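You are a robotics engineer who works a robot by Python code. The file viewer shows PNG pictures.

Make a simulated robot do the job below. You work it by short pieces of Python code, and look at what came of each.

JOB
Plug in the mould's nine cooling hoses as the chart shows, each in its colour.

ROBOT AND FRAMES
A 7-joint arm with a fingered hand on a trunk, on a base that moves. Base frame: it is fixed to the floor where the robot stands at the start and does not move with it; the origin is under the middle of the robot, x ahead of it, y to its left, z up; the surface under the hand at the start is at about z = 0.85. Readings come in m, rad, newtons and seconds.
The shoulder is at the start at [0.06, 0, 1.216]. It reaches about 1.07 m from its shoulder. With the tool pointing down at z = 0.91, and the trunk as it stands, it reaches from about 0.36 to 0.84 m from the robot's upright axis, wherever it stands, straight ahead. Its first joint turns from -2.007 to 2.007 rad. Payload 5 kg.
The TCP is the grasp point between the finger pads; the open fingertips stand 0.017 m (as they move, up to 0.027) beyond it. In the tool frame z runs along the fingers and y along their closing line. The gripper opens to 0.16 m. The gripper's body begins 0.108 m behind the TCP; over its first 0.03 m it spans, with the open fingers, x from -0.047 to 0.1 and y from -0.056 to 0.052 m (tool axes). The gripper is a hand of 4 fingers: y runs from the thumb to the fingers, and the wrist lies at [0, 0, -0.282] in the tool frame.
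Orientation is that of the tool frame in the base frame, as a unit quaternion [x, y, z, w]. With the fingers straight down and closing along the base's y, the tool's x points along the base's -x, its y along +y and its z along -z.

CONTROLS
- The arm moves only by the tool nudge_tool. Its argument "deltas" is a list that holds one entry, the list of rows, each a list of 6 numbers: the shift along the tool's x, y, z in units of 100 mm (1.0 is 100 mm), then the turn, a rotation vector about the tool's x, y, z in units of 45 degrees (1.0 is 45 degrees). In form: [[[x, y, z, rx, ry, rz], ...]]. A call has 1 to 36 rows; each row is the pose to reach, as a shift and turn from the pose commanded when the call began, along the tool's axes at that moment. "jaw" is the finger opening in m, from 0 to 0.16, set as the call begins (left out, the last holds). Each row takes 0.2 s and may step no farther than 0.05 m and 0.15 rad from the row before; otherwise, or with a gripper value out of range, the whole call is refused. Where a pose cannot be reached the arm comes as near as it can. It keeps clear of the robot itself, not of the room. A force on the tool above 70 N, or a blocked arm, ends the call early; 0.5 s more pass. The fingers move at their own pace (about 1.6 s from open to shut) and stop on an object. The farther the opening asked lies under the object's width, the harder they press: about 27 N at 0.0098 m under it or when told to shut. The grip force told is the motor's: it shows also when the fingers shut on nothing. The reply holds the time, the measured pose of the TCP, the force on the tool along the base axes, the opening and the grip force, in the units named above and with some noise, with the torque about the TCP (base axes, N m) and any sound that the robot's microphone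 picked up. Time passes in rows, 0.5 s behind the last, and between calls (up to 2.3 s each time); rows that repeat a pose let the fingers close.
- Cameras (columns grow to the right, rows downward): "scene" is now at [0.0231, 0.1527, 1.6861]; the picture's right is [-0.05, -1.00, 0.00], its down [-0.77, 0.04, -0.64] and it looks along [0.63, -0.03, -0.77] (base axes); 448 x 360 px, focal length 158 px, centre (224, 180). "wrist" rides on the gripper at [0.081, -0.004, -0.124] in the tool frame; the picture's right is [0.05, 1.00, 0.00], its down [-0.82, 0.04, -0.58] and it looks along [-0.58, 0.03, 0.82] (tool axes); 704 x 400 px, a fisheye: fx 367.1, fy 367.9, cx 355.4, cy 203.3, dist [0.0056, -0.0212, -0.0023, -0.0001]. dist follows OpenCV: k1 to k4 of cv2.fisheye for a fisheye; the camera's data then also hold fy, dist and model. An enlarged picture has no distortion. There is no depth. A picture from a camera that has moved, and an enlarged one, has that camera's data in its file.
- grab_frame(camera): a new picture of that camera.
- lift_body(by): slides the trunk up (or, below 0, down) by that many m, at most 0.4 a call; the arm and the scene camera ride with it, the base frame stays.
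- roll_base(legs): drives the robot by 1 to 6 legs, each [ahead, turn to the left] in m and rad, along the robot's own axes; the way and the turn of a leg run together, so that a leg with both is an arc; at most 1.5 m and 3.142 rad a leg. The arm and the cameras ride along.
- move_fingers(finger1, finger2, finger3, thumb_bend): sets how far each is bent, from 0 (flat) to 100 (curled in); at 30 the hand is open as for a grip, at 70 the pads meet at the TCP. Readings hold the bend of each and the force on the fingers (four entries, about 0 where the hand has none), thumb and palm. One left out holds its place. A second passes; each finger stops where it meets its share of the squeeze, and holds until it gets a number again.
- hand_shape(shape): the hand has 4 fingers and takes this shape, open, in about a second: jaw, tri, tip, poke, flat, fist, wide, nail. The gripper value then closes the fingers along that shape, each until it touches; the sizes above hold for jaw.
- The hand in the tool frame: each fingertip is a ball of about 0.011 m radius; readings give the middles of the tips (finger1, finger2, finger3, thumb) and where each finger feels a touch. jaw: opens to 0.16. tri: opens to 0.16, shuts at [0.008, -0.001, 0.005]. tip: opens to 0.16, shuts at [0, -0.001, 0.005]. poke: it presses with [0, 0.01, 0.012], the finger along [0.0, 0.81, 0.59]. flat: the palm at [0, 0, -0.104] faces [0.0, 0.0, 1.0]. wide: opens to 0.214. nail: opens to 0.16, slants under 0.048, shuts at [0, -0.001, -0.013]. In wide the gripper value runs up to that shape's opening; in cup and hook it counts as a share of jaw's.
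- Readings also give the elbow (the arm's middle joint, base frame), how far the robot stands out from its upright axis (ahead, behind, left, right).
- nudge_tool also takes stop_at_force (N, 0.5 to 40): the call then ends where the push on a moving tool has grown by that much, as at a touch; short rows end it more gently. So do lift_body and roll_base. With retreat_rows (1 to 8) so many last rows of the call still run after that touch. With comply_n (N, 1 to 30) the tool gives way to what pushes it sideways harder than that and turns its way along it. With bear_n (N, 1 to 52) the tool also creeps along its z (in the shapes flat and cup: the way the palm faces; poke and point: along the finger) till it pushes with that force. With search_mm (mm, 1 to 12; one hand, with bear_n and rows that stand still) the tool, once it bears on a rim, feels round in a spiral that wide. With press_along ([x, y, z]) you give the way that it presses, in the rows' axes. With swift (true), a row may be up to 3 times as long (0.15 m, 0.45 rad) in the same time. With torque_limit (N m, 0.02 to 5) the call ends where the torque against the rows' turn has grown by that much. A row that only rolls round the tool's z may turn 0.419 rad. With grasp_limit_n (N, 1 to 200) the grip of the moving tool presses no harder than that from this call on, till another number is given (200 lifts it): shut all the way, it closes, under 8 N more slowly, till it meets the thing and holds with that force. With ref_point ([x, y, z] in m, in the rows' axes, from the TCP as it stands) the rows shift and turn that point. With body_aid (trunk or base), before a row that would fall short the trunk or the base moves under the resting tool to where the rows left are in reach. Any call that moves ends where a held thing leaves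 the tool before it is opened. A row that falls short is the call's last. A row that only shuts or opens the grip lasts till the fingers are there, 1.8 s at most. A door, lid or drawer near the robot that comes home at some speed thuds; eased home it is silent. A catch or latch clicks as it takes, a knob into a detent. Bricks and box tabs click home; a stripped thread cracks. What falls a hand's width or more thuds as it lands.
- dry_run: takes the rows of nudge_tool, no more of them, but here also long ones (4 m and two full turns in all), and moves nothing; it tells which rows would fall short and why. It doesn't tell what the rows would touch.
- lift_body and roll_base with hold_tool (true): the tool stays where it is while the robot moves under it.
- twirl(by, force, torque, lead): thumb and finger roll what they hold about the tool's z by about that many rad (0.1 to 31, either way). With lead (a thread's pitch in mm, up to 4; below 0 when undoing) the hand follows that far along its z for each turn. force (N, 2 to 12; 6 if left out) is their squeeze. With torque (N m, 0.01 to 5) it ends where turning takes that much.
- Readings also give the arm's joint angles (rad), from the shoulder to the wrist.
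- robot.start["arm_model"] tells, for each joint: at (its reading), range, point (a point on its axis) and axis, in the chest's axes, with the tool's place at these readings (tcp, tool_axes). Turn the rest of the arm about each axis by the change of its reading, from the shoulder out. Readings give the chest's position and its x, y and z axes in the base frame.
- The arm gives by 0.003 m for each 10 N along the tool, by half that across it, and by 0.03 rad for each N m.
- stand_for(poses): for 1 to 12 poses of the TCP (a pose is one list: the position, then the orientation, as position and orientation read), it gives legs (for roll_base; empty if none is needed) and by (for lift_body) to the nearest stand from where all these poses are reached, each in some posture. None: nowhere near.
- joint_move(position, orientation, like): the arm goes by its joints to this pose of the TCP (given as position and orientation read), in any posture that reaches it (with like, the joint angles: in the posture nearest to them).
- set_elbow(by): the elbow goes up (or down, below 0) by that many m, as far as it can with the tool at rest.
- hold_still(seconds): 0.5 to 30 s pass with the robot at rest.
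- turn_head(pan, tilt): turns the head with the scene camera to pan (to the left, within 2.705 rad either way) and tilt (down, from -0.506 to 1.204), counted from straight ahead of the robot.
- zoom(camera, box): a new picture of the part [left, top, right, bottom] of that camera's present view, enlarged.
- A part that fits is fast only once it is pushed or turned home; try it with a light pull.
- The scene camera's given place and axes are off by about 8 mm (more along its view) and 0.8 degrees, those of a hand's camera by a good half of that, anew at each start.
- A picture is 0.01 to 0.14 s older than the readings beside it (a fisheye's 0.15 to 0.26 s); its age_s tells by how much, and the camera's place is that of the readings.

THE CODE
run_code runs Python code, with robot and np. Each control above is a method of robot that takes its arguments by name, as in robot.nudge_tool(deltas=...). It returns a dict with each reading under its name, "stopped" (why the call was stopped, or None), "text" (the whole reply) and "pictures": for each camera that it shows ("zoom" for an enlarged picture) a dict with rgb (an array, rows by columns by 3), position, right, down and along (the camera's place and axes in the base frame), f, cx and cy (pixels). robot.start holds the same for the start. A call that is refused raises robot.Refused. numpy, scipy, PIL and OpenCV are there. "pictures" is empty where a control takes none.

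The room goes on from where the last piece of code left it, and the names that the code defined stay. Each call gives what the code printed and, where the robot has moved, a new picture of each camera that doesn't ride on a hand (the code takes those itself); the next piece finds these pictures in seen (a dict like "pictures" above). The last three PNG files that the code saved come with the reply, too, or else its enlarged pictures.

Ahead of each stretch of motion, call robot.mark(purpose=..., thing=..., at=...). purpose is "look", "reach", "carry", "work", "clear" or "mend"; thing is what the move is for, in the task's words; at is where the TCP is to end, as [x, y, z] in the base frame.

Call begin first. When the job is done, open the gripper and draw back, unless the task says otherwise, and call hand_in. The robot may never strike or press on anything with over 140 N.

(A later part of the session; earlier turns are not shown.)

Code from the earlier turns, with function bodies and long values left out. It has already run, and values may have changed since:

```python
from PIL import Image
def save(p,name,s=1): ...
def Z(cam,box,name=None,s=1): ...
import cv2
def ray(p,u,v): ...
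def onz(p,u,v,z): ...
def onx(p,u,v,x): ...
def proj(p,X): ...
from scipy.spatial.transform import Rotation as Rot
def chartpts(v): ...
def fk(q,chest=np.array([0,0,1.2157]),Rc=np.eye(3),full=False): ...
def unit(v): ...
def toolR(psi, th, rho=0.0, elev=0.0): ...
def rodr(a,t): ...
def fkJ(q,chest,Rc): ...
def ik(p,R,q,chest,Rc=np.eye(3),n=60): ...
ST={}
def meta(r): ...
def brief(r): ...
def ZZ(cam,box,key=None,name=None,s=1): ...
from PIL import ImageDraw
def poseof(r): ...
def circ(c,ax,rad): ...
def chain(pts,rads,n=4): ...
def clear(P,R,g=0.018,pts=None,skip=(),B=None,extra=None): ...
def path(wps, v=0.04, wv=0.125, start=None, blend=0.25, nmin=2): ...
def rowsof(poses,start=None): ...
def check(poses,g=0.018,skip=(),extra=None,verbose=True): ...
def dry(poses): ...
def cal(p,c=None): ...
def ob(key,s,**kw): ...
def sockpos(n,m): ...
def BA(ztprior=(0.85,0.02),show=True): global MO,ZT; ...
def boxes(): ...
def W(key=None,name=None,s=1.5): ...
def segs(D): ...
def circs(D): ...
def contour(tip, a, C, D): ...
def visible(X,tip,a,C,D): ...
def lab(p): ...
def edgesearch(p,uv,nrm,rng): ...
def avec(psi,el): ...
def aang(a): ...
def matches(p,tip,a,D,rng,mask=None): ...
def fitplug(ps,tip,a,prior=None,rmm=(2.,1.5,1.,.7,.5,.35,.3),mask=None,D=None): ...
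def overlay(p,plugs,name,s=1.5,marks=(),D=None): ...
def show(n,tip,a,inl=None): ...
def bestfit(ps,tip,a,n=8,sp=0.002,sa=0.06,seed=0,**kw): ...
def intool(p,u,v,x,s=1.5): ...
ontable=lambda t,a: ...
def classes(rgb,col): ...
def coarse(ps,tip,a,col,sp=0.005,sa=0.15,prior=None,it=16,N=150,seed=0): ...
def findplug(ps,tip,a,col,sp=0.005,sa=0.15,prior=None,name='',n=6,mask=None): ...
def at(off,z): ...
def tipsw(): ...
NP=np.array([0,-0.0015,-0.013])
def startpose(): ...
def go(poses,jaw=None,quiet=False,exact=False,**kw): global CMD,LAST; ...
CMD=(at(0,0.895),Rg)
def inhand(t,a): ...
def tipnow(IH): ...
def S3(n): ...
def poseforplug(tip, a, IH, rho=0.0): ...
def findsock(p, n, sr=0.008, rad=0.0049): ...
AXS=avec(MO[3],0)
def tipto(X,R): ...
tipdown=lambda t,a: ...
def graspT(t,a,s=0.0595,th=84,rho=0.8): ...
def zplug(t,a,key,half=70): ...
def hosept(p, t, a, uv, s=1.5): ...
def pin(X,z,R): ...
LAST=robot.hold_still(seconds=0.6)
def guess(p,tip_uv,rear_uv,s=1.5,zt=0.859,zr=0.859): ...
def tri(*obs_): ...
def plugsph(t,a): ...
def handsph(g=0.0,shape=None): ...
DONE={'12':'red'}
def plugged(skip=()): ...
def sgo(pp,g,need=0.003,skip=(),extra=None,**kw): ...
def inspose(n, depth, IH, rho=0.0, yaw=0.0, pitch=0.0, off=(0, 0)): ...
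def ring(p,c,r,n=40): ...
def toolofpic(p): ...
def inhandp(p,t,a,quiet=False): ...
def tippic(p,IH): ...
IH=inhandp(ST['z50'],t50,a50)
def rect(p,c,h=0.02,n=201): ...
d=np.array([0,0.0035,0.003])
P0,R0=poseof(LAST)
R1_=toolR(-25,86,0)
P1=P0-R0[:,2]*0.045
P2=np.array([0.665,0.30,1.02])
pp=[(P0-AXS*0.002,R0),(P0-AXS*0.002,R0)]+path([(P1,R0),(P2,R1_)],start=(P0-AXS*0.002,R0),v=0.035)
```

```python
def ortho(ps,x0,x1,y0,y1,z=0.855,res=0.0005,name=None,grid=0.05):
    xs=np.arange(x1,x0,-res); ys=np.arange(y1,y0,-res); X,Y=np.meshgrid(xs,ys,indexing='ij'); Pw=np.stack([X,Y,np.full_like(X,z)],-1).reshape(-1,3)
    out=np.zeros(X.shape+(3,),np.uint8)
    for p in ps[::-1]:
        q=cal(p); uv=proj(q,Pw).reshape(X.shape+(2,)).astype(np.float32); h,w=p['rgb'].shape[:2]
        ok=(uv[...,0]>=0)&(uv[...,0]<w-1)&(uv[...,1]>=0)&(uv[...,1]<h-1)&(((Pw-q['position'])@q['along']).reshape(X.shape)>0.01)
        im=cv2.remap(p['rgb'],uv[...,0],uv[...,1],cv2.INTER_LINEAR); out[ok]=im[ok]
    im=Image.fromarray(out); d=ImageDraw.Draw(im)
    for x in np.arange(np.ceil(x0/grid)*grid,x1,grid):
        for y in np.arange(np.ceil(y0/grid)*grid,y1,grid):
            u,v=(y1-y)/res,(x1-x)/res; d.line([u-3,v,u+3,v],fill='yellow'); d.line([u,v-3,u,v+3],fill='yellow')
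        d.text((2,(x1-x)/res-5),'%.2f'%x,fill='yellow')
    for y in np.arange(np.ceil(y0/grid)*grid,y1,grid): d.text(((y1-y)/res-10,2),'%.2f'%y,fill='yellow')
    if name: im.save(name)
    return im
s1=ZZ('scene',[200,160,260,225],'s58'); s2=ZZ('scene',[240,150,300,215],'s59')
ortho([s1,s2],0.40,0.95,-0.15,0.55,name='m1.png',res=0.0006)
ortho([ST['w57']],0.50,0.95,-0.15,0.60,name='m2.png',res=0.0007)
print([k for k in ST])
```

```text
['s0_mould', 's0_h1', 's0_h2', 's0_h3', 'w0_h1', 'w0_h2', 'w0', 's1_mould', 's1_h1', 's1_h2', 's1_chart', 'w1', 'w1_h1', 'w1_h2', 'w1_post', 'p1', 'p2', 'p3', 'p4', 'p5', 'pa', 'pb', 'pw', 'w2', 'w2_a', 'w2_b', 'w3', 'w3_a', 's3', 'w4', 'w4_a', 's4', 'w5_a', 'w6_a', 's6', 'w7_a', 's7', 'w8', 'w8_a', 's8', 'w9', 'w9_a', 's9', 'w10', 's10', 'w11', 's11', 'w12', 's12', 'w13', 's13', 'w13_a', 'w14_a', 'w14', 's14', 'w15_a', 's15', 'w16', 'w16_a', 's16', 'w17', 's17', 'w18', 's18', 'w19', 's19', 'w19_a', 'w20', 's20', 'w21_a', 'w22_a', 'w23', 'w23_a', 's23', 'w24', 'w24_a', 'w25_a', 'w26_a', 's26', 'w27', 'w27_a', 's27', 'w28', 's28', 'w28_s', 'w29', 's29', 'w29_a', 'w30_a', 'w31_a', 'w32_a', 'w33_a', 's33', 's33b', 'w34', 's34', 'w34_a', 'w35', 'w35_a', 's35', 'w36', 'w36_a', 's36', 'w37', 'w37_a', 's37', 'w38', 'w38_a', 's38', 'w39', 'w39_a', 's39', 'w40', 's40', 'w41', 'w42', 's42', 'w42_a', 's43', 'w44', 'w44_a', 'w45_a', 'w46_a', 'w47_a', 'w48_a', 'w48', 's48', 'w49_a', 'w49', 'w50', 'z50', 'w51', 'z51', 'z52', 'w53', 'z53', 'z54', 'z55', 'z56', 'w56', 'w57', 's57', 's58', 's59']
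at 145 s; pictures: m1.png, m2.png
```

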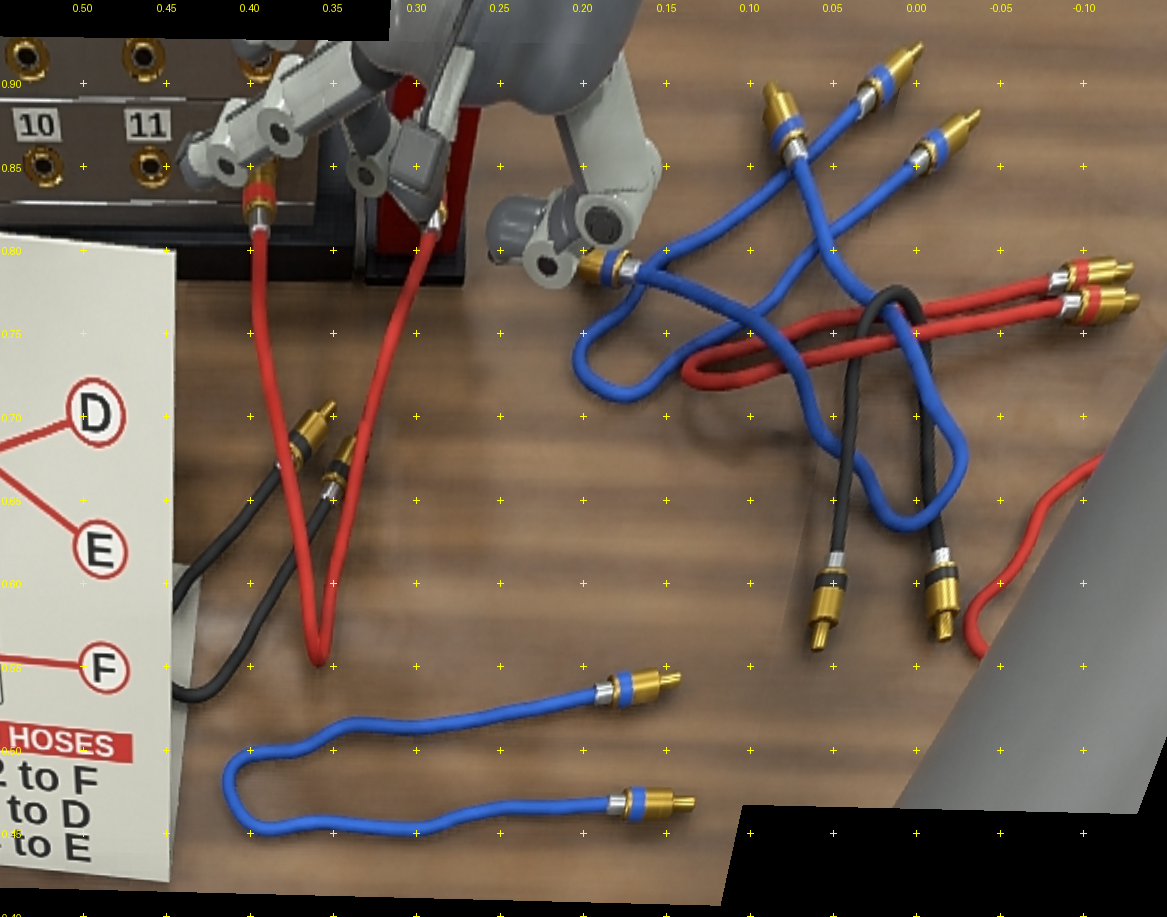

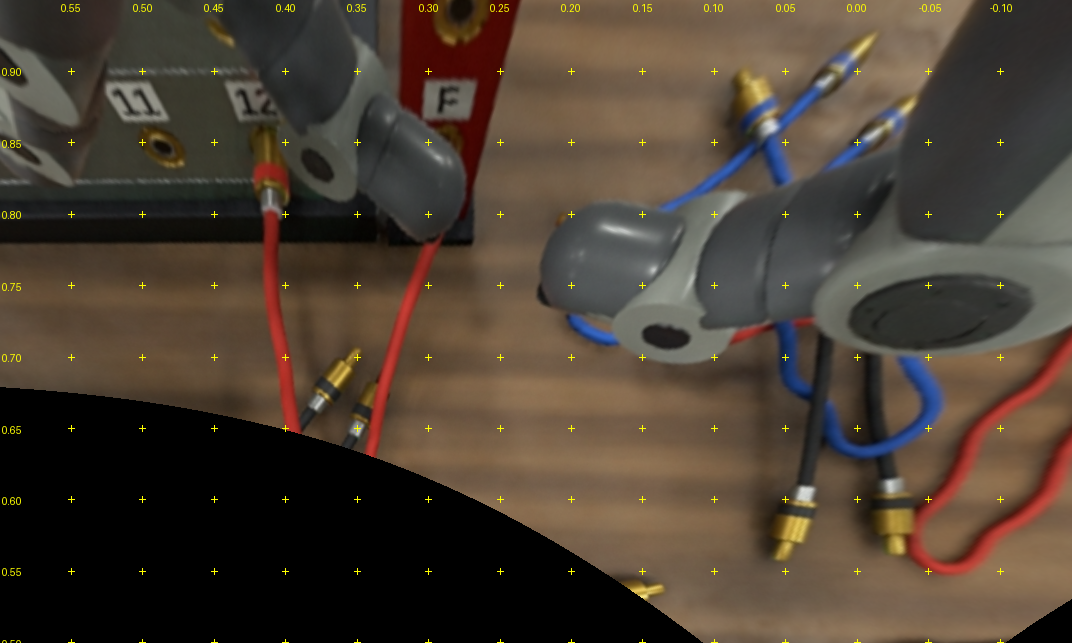

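```python
IHC=IH
def ihose(th,s=0.0595):
    t=np.radians(th); a=np.array([-np.sin(t),0,np.cos(t)]); return NP+a*s+np.array([0,0,0.003]),a
nb=[(.06,0),(-.06,0),(.12,0),(.095,0),(-.095,0),(.06,.06),(-.06,.06),(0,.06),(.12,.06),(.095,.06),(-.095,.06),(.06,-.06),(-.06,-.06),(.12,-.06),(0,-.06)]
for nm,ih,g,yw in(('cradle',IHC,0.008,4),('hose84',ihose(84),0.006,0),('hose70',ihose(70),0.006,0)):
    print(nm); print('roll ',' '.join('%9s'%('%d,%d'%(a*1000,b*1000)) for a,b in nb))
    for rho in(-30,-20,-10,0,10,20,30,45,60,75,90):
        P,R=inspose('6',0.013,ih,rho,yw); o=[]
        for dy,dz in nb:
            es=plugsph(S3('6')+AXS*0.013+[0,dy,dz],AXS)[2:]
            o.append(clear(P,R,g,B={'x':(np.zeros(3),np.eye(3),np.zeros(3))},extra={'n':es})[0][0])
        print('%4d '%rho,' '.join('%9d'%round(x*1000) for x in o))
```

```text
cradle
roll       60,0     -60,0     120,0      95,0     -95,0     60,60    -60,60      0,60    120,60     95,60    -95,60    60,-60   -60,-60   120,-60     0,-60
 -30         -3        20        16        -9        48         6         6        14        17        -6        40         7        68        21        42
 -20         -1        13        15       -10        42        -4        -4        22        25         1        28        21        64        22        44
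 -10          4         6        12       -13        36       -11        -8        30        28         6        18        30        57        32        46
   0          9         1         6       -17        28       -13        -4        34        30         8        13        42        50        41        48
  10         14        -6        12        -2        18       -14         2        25        28         8        12        54        43        52        46
  20         21       -11        26        14         7       -13        10        18        22         5        12        67        36        65        43
  30         28       -14        35        25        -1       -14        18        11        21        -1         5        69        30        80        39
  45         36        -1        54        43         0        -8        15         3        34        10        -2        72        20       104        30
  60         42        14        77        64         6         7         6        -2        48        28        -7        68         6       120        20
  75         45        26        99        79        10        25        -8         1        68        47        -5        61        -7       117         9
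  90         48        34       107        82         7        42       -13         9        91        69        -1        50        -4       108         1
hose84
roll       60,0     -60,0     120,0      95,0     -95,0     60,60    -60,60      0,60    120,60     95,60    -95,60    60,-60   -60,-60   120,-60     0,-60
 -30         -5        22        18        -6        52         3        12        10         9       -12        45        -2        68        24        42
 -20         -2        16        19        -5        47        -7         2        16        22        -2        33        11        64        19        44
 -10          2        11        15        -8        41       -16        -3        24        29         5        24        26        58        23        47
   0          7         7         8       -12        34       -22        -4        30        32         9        18        41        52        35        48
  10         12         1         6       -14        24       -18        -3        23        31        11        15        55        46        50        46
  20         19        -4        15         3        12       -16         1        15        27         9        10        66        40        67        44
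  30         26        -6        30        19         5       -16         8         8        20         4        -1        68        35        84        40
  45         36         0        55        43         1       -15         5         2        25         0       -15        71        25       108        32
  60         42        10        80        66        -1        -2         3        -4        45        22       -20        68        12       119        22
  75         45        20       102        78         0        19       -12         0        70        47       -15        62        -2       117        14
  90         48        30       105        81        -4        41       -22         7        95        72        -8        52        -4       109         7
hose70
roll       60,0     -60,0     120,0      95,0     -95,0     60,60    -60,60      0,60    120,60     95,60    -95,60    60,-60   -60,-60   120,-60     0,-60
 -30          2        23        16        -8        52        10        16        18        17        -4        47         4        68        21        42
 -20          2        17        15        -9        47         0        10        25        24         1        36        18        65        21        44
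 -10          5        12        12       -11        42        -7         7        32        29         6        28        33        59        29        47
   0          9         8         6       -14        35       -13        10        37        30         9        25        45        52        40        48
  10         14         4        10        -6        27       -14        14        28        29         9        25        58        46        51        46
  20         20         1        22        10        18       -15        18        20        24         6        24        66        40        65        44
  30         27         0        35        27        12       -18        20        13        20         0        12        68        35        81        40
  45         36         7        55        46        14        -9        15         5        31         6         3        72        27       105        32
  60         42        18        78        67        17         4        10         2        47        29        -6        68        16       119        23
  75         46        29       102        78        13        26        -5         4        68        48         0        62         8       117        14
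  90         48        37       105        81         6        45       -13         9        92        71        -1        52        10       108         8
at 145 s; pictures: none, as the robot has not moved
```

```python
def sheet(keys,name,w=520,cols=3):
    ims=[]
    for k in keys:
        p=ST[k] if isinstance(k,str) else k
        im=Image.fromarray(p['rgb']); im=im.resize((w,int(im.height*w/im.width)),Image.LANCZOS)
        if isinstance(k,str): ImageDraw.Draw(im).text((4,4),k+' '+str(p.get('meta',{}).get('position')),fill='yellow')
        ims.append(im)
    h=max(i.height for i in ims); rows=(len(ims)+cols-1)//cols; S=Image.new('RGB',(w*cols,h*rows))
    for i,im in enumerate(ims): S.paste(im,((i%cols)*w,(i//cols)*h))
    S.save(name)
sheet(['s23','s26','s27','s28','s29','s33','s33b','s34','s35'],'a.png')
sheet(['s36','s37','s38','s39','s40','s42','s43','s48','s0_h1'],'b.png')
```

```text
at 145 s; pictures: a.png, b.png
```

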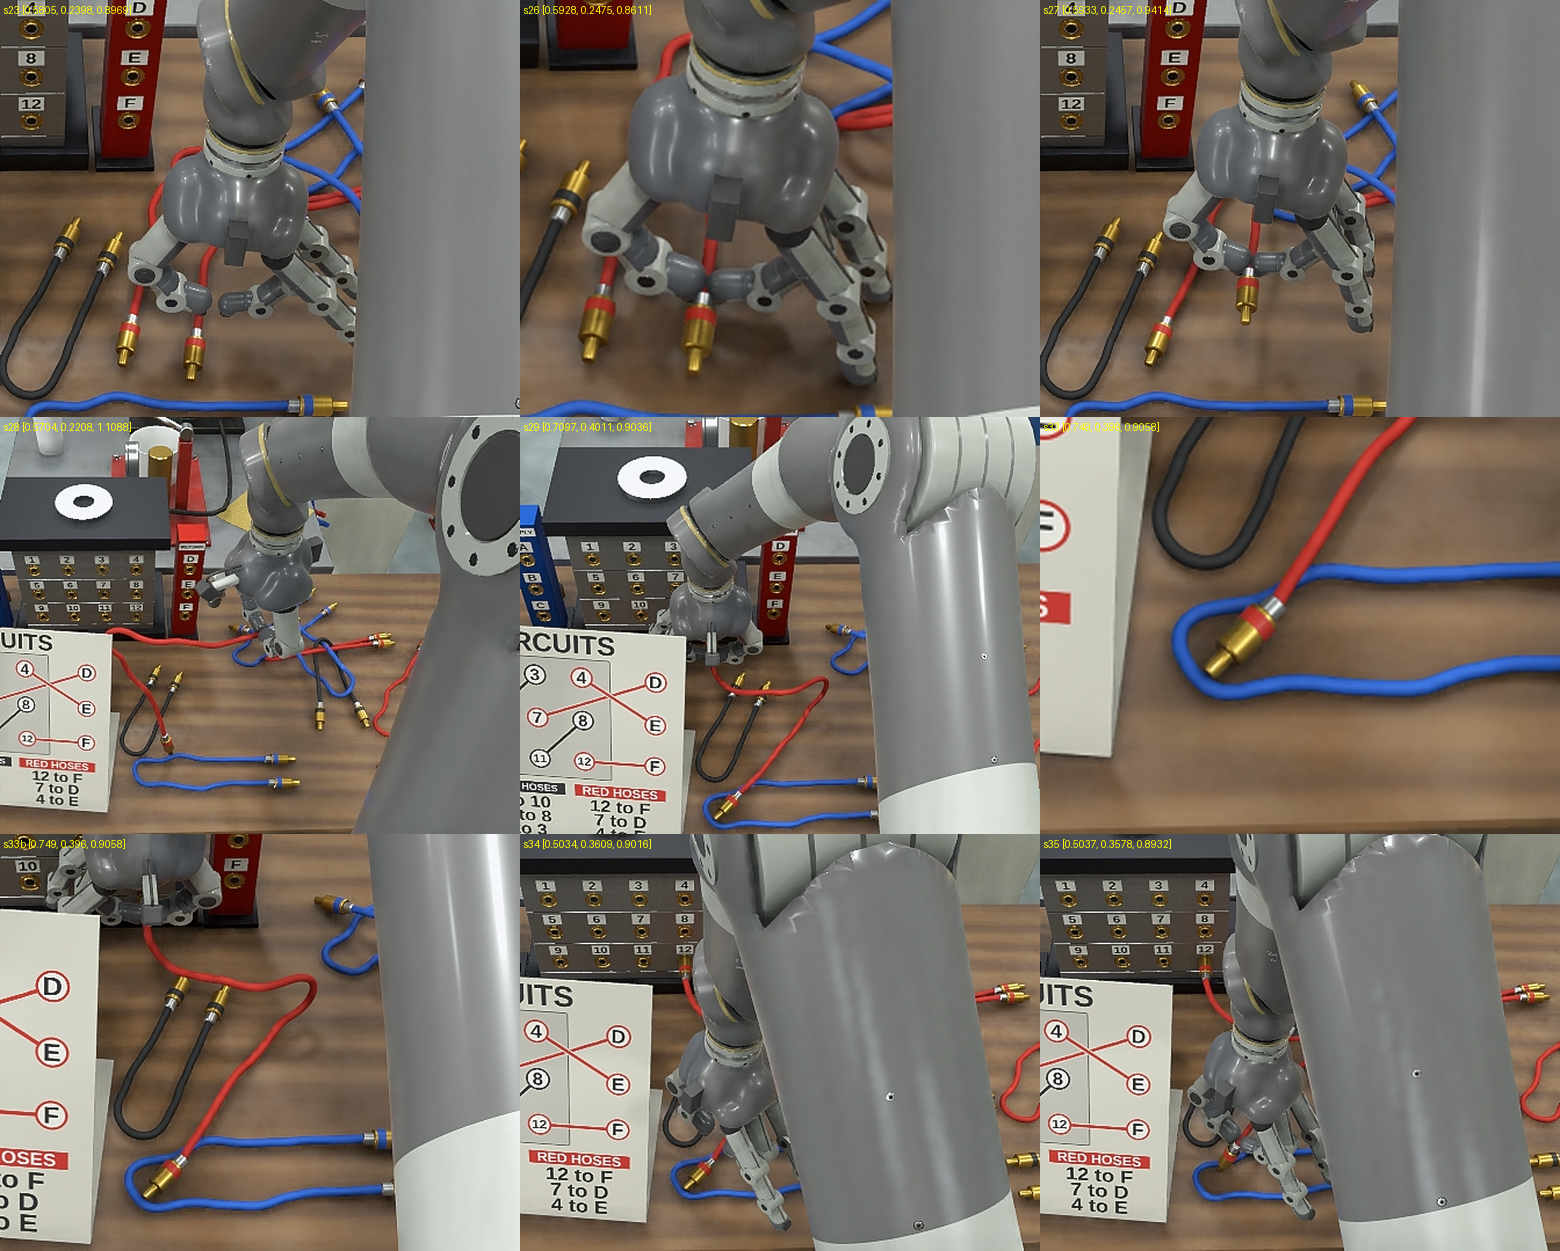

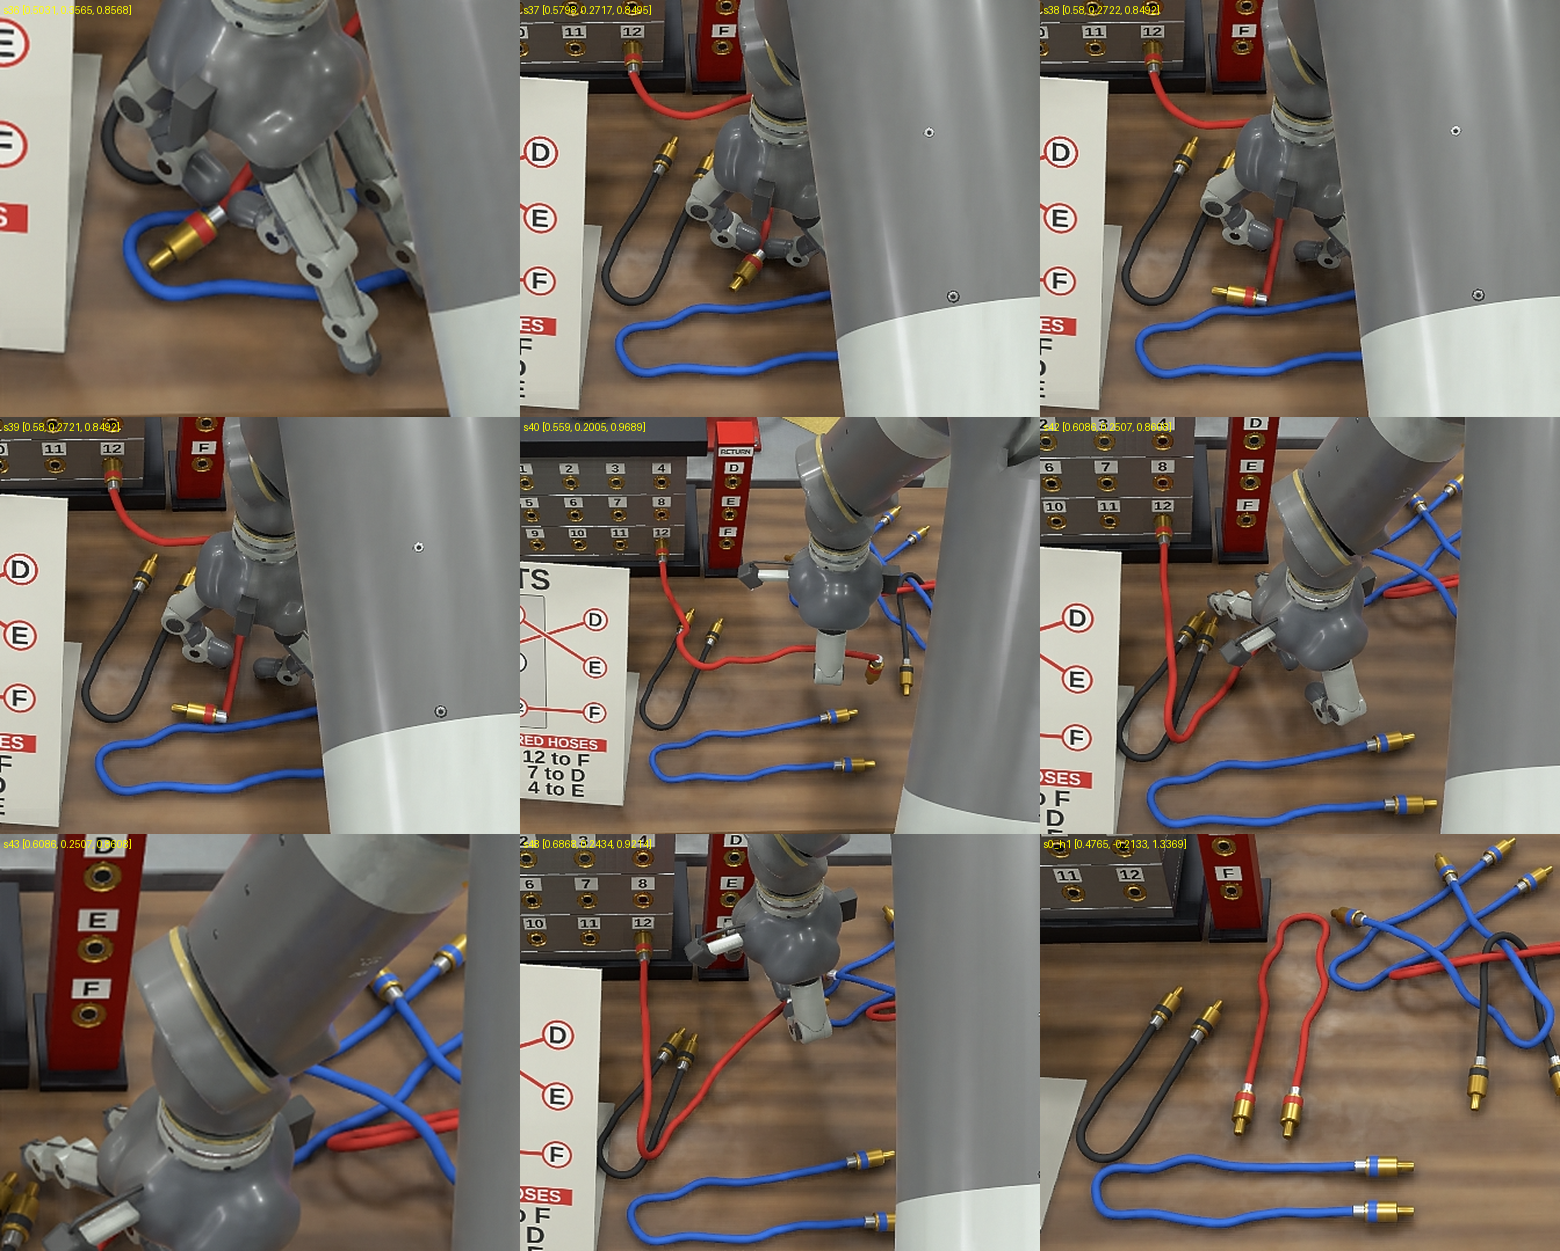

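```python
def szoom(X,key=None,half=14):
    sc=dict(robot.grab_frame(camera='scene')['pictures']['scene'],cam='scene'); u,v=proj(cal(sc),X)[0]
    return ZZ('scene',[u-half*1.244,v-half,u+half*1.244,v+half],key)
s=szoom([0.50,0.165,0.86],'s60',22)
tb,ab=findplug([s],[0.468,0.133,0.859],avec(np.radians(-90),0),'blue',prior=ontable,name='B1 right')
tn,an=findplug([s],[0.545,0.14,0.859],avec(np.radians(-80),0),'blue',prior=ontable,name='B1 left')
overlay(s,[(tb,ab),(tn,an)],'o.png',2)
```

```text
B1 right tip [0.4658 0.1356 0.8588] psi -89.9 el -0.5 inl (115, 745)
B1 left tip [0.5403 0.144  0.8586] psi -79.5 el -0.7 inl (109, 670)
at 145 s; pictures: o.png
```

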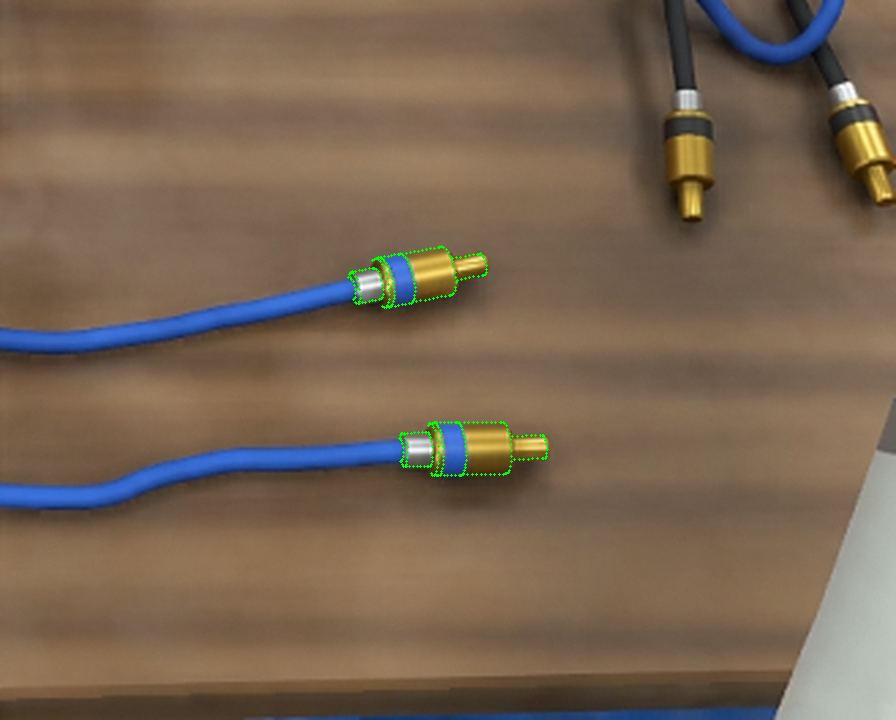

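```python
def gpose(t,a,s=0.0485,th=86,rho=1.8,z=0.8475,dy=0.):
    psi=np.degrees(aang(a)[0]); R=toolR(psi,th,rho); left=np.array([-np.sin(np.radians(psi)),np.cos(np.radians(psi)),0])
    X=t-a*s+left*dy; P=X-R@NP; P[2]=z; return P,R
def rel(p,P,R):
    # pose given in the picture's frame -> frame of the commanded pose
    Pp,Rp=toolofpic(p); Q=CMD[1]@Rp.T; yaw=Rot.from_euler('z',Rot.from_matrix(Q).as_rotvec()[2]).as_matrix()
    d=P-Pp; out=CMD[0]+d; return out,R
Pg,Rg=gpose(tb,ab)
Ph=Pg+[0,0,0.035]
robot.mark(purpose='reach',thing='blue hose plug (for socket 9)',at=[float(x) for x in Pg])
pp=path([(Ph+[0.02,0.01,0.05],Rg),(Ph,Rg)],v=0.04)
r=sgo(pp,0.024)
w=W('w61','w61.png',1.3); z=zplug(tb,ab,'z61',60)
t1,a1=findplug([z],tb,ab,'blue',sp=0.004,sa=0.08,prior=ontable,name='B1 right')
overlay(z,[(t1,a1)],'o.png',1); print(toolofpic(z)[0]-CMD[0])
```

```text
12 rows; ik err 0.0002 q [ 0.47  0.54  0.34  2.39 -0.96  0.35  0.59] 
  clear: [(0.0336, ('th', 'table'), 11), (0.0355, ('f2', 'table'), 11), (0.0386, ('f1', 'table'), 11), (0.0428, ('f3', 'table'), 11), (0.0473, ('f3', 'mould'), 0), (0.0501, ('f3', 'top'), 0)]
t 148.2 pos [0.4672, 0.1828, 0.8829] F [0.1, 0.1, 0.0] T [-0.01, 0.0, 0.0] gap 0.0243 gf 0.0 q [0.459, 0.534, 0.328, 2.386, -0.942, 0.349, 0.562] stopped None
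  > joints allow a turn about the tool's z of: [4.538, -3.84]
  err mm [-0.4 -0.4  0.4] deg 0.37
B1 right tip [0.4655 0.1348 0.8585] psi -90.0 el 0.1 inl (100, 608)
[-0.0012  0.0001  0.0005]
at 148 s; pictures: scene, w61.png, o.png
```

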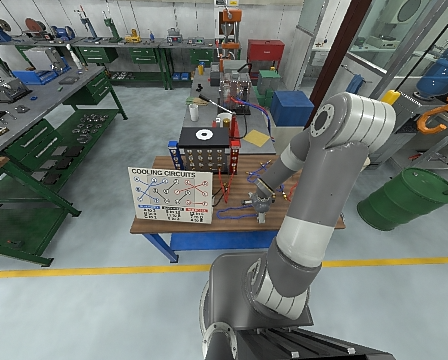

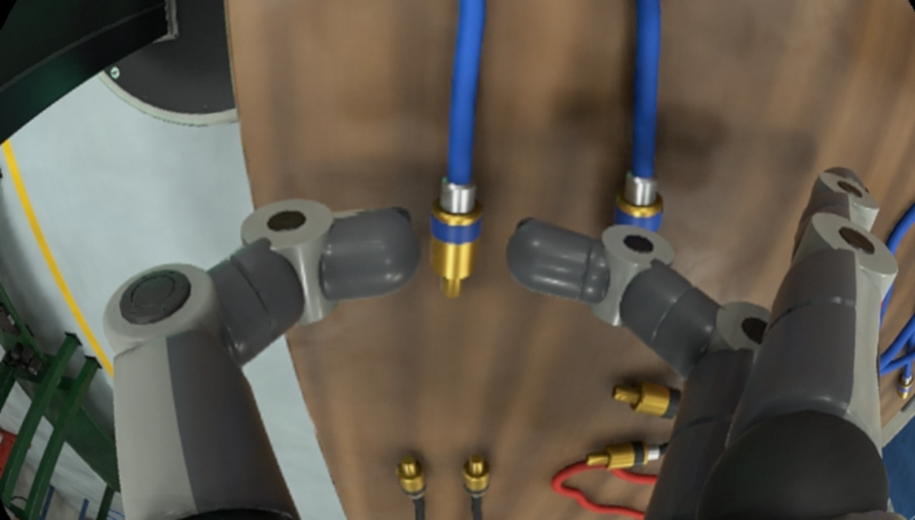

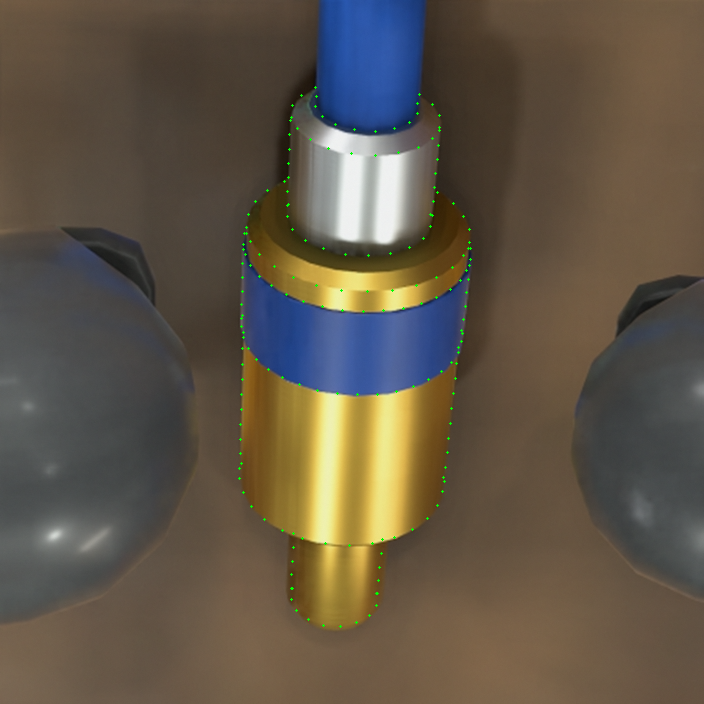

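```python
Pg,Rg=rel(z,*gpose(t1,a1))
r=go(path([(Pg+[0,0,0.004],Rg)],v=0.016)+[(Pg,Rg)],exact=True); tipsw()
z=ZZ('wrist',[280,130,430,310],'z62')
t2,a2=findplug([z],t1,a1,'blue',sp=0.002,sa=0.05,prior=ontable,name='B1 right'); inhandp(z,t2,a2)
overlay(z,[(t2,a2)],'o.png',1); print(toolofpic(z)[0]-CMD[0])
```

```text
t 149.6 pos [0.4684, 0.1817, 0.849] F [-1.4, -0.8, 5.0] T [0.02, 0.1, 0.02] gap 0.0246 gf 0.1 q [0.337, 0.623, 0.19, 2.361, -1.011, 0.246, 0.7] stopped None
  > touch: [-, -, -, [0.0024, -0.0233, -0.0012]]
  > joints allow a turn about the tool's z of: [4.538, -3.84]
  err mm [-0.2 -0.5  2. ] deg 0.36
[[0.0306, 0.1228, -0.0135], [0.0, 0.022, -0.0118], [-0.0299, 0.1237, -0.0152], [-0.0004, -0.0242, -0.0137]] [0.0, 0.1, 0.0, 0.0, 4.6, 0.0] z [0.8635, 0.8613, 0.8693, 0.8621]
B1 right tip [0.466  0.1358 0.86  ] psi -89.8 el 0.2 inl (107, 599)
  in hand: s 0.0479 off [0.0002 0.0002 0.0033] theta 86.3 yaw 0.1 tip [-0.0476 -0.0012 -0.0066]
[-0.0011  0.0006  0.0033]
at 150 s; pictures: scene, o.png
```

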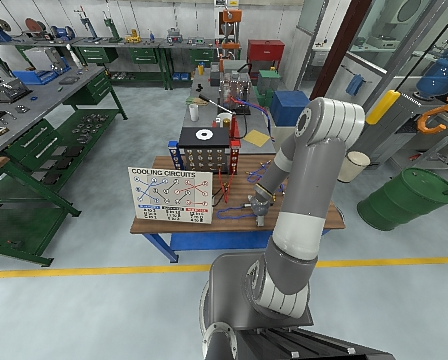

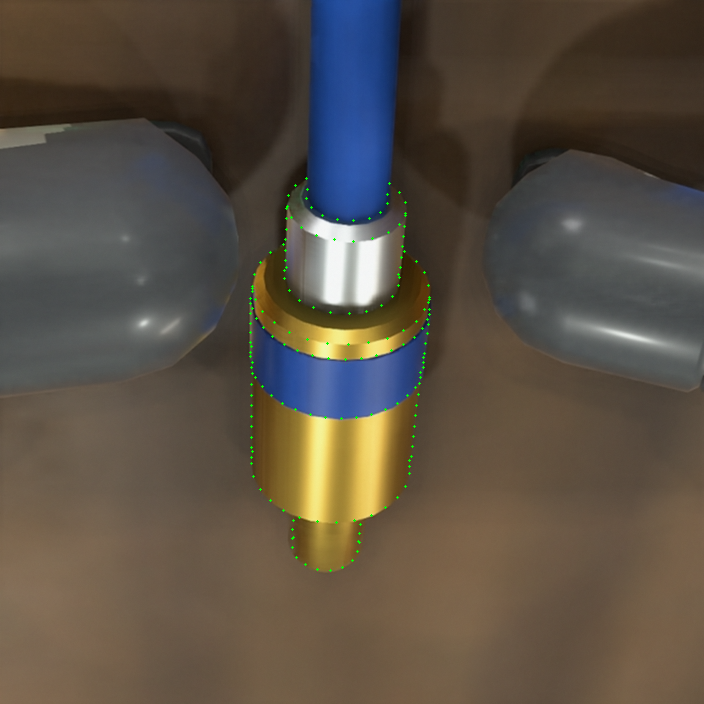

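```python
P0,R0=CMD
r=go([(P0+[0,0,0.0005],R0)]*2,jaw=0.0075,exact=True); tipsw()
z=ZZ('wrist',[280,130,430,310],'z63'); 
if min(r['finger forces'][1],r['finger forces'][4])>0.5:
    r=go([(P0+[0,0,h],R0) for h in(0.004,0.009,0.0155)],exact=True); tipsw()
z2=ZZ('wrist',[280,130,430,310],'z64')
sheet(['z63','z64'],'o.png',w=600,cols=2)
```

```text
t 150.7 pos [0.4685, 0.182, 0.8484] F [-0.7, 0.1, 0.1] T [0.01, 0.04, 0.0] gap 0.0107 gf 9.6 q [0.332, 0.623, 0.187, 2.363, -1.012, 0.243, 0.705] stopped None
  > touch: [-, [-0.0012, 0.003, -0.0123], -, [-0.0008, -0.0086, -0.011]]
  > joints allow a turn about the tool's z of: [4.538, -3.84]
  err mm [-0.1 -0.2  0.9] deg 0.22
[[0.0301, 0.1212, -0.0111], [-0.0008, 0.012, -0.0135], [-0.0304, 0.1212, -0.0119], [0.0005, -0.0176, -0.015]] [0.2, 3.9, 0.0, 0.1, 4.5, 0.0] z [0.8609, 0.8623, 0.8658, 0.8628]
t 151.8 pos [0.4687, 0.1824, 0.8633] F [-0.8, 0.0, -0.3] T [0.02, 0.02, 0.01] gap 0.0054 gf 1.6 q [0.384, 0.583, 0.243, 2.375, -0.981, 0.286, 0.644] stopped None
  > touch: [-, [-0.0004, 0.0035, -0.0089], -, [-0.001, -0.0066, -0.0095]]
  > joints allow a turn about the tool's z of: [4.538, -3.84]
  err mm [0.1 0.2 0.8] deg 0.12
[[0.0298, 0.1123, -0.0051], [0.0001, 0.0122, -0.0107], [-0.0289, 0.11, -0.0022], [0.0005, -0.018, -0.0132]] [0.1, 1.4, 0.1, 0.0, 1.4, 0.0] z [0.8699, 0.8743, 0.8709, 0.8759]
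at 152 s; pictures: scene, o.png
```

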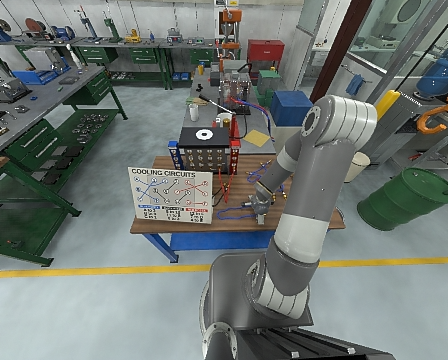

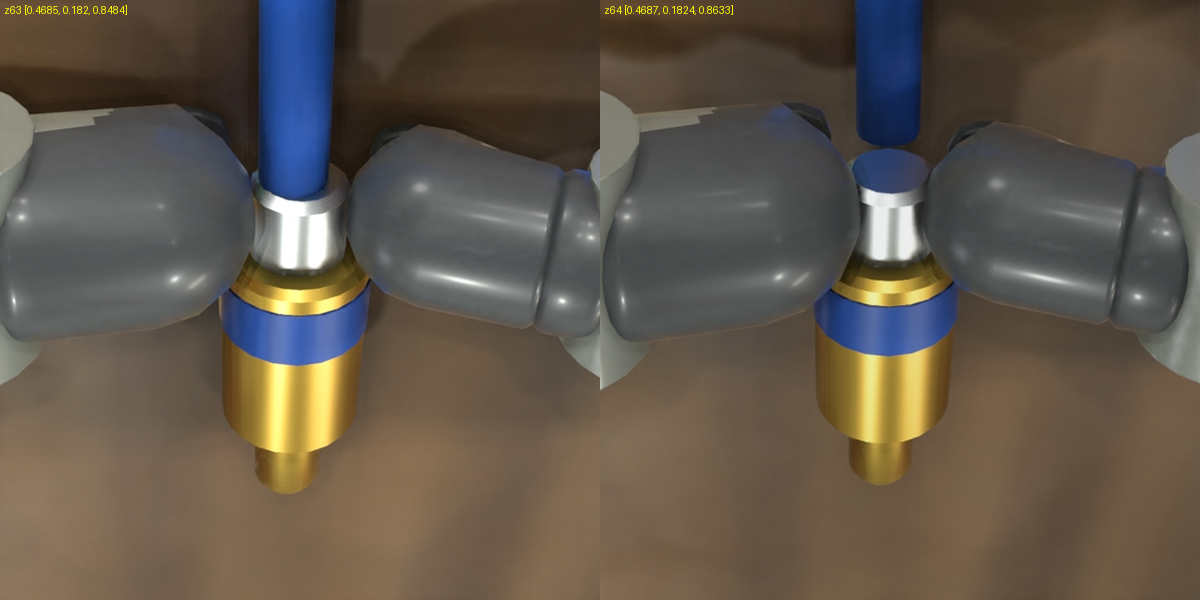

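```python
z=ST['z64']; P,R=toolofpic(z)
a0=avec(np.radians(-90),np.radians(-12)); t0=P+R@(NP+[0,0,0.004])+a0*0.049
t3,a3=findplug([z],t0,a0,'blue',sp=0.003,sa=0.12,name='held'); IHx=inhandp(z,t3,a3)
w=W('w64','w64.png',1.3)
sheet(['w44_a','w45_a','w46_a','w47_a','w48_a','z64'],'a.png')
s=szoom([0.47,0.2,0.86],'s64',14); save(s,'s.png',1)
```

```text
held tip [0.4649 0.1328 0.8701] psi -88.7 el 0.6 inl (74, 468)
  in hand: s 0.0504 off [ 0.0003 -0.0004  0.0061] theta 86.8 yaw 1.3 tip [-0.0499 -0.0008 -0.004 ]
at 152 s; pictures: w64.png, a.png, s.png
```

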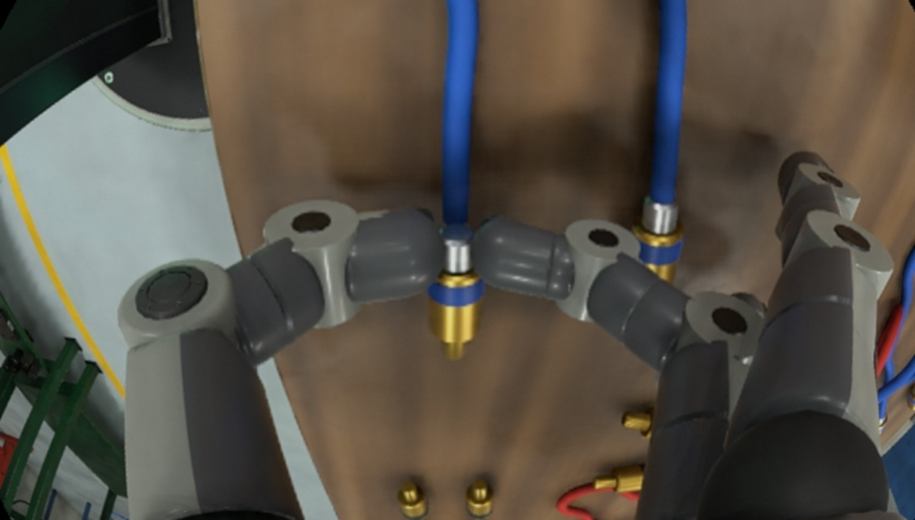

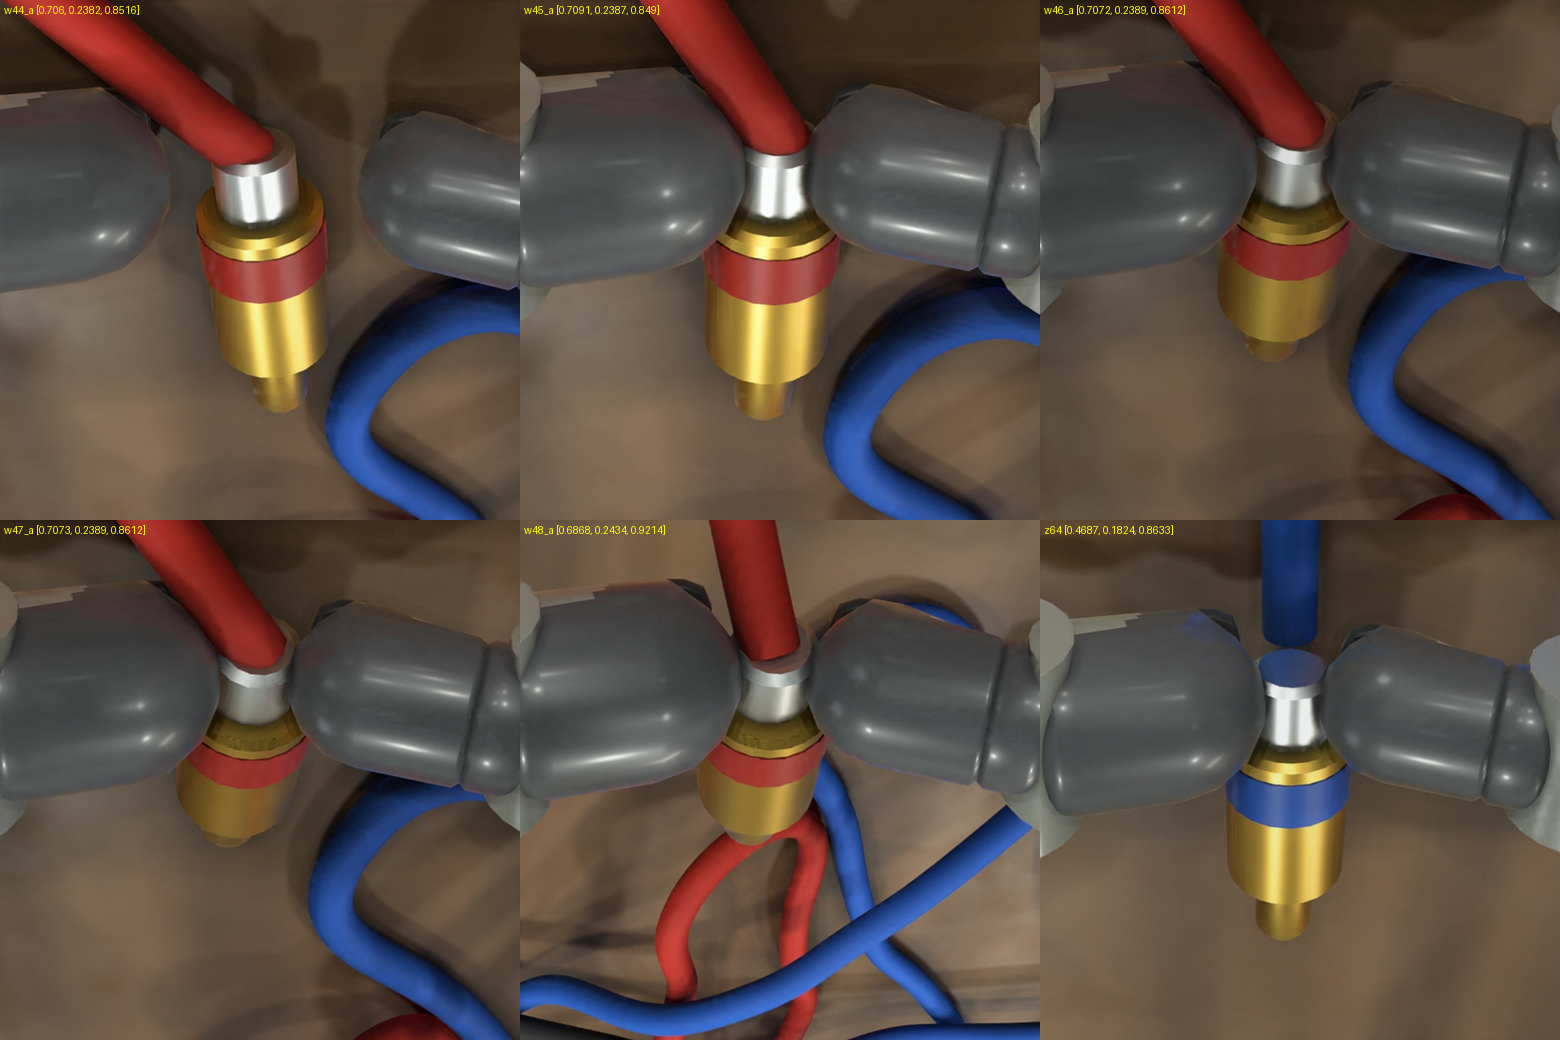

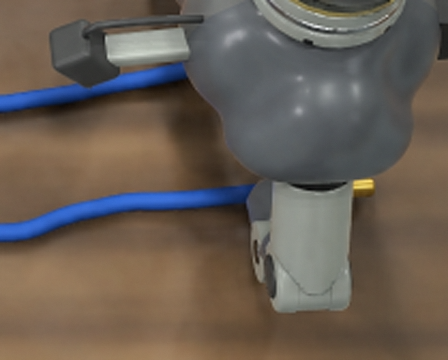

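```python
sheet(['w13_a','w14_a','w15_a','w16_a','w19_a','w21_a','w22_a','w24_a','w25_a','w26_a','w27_a','w29_a'],'a.png',w=390,cols=4)
sheet(['w4_a','w5_a','w6_a','w7_a','w8_a','w9_a','w34_a','w35_a','w36_a','w37_a','w38_a','w42_a'],'b.png',w=390,cols=4)
```

```text
at 152 s; pictures: a.png, b.png
```

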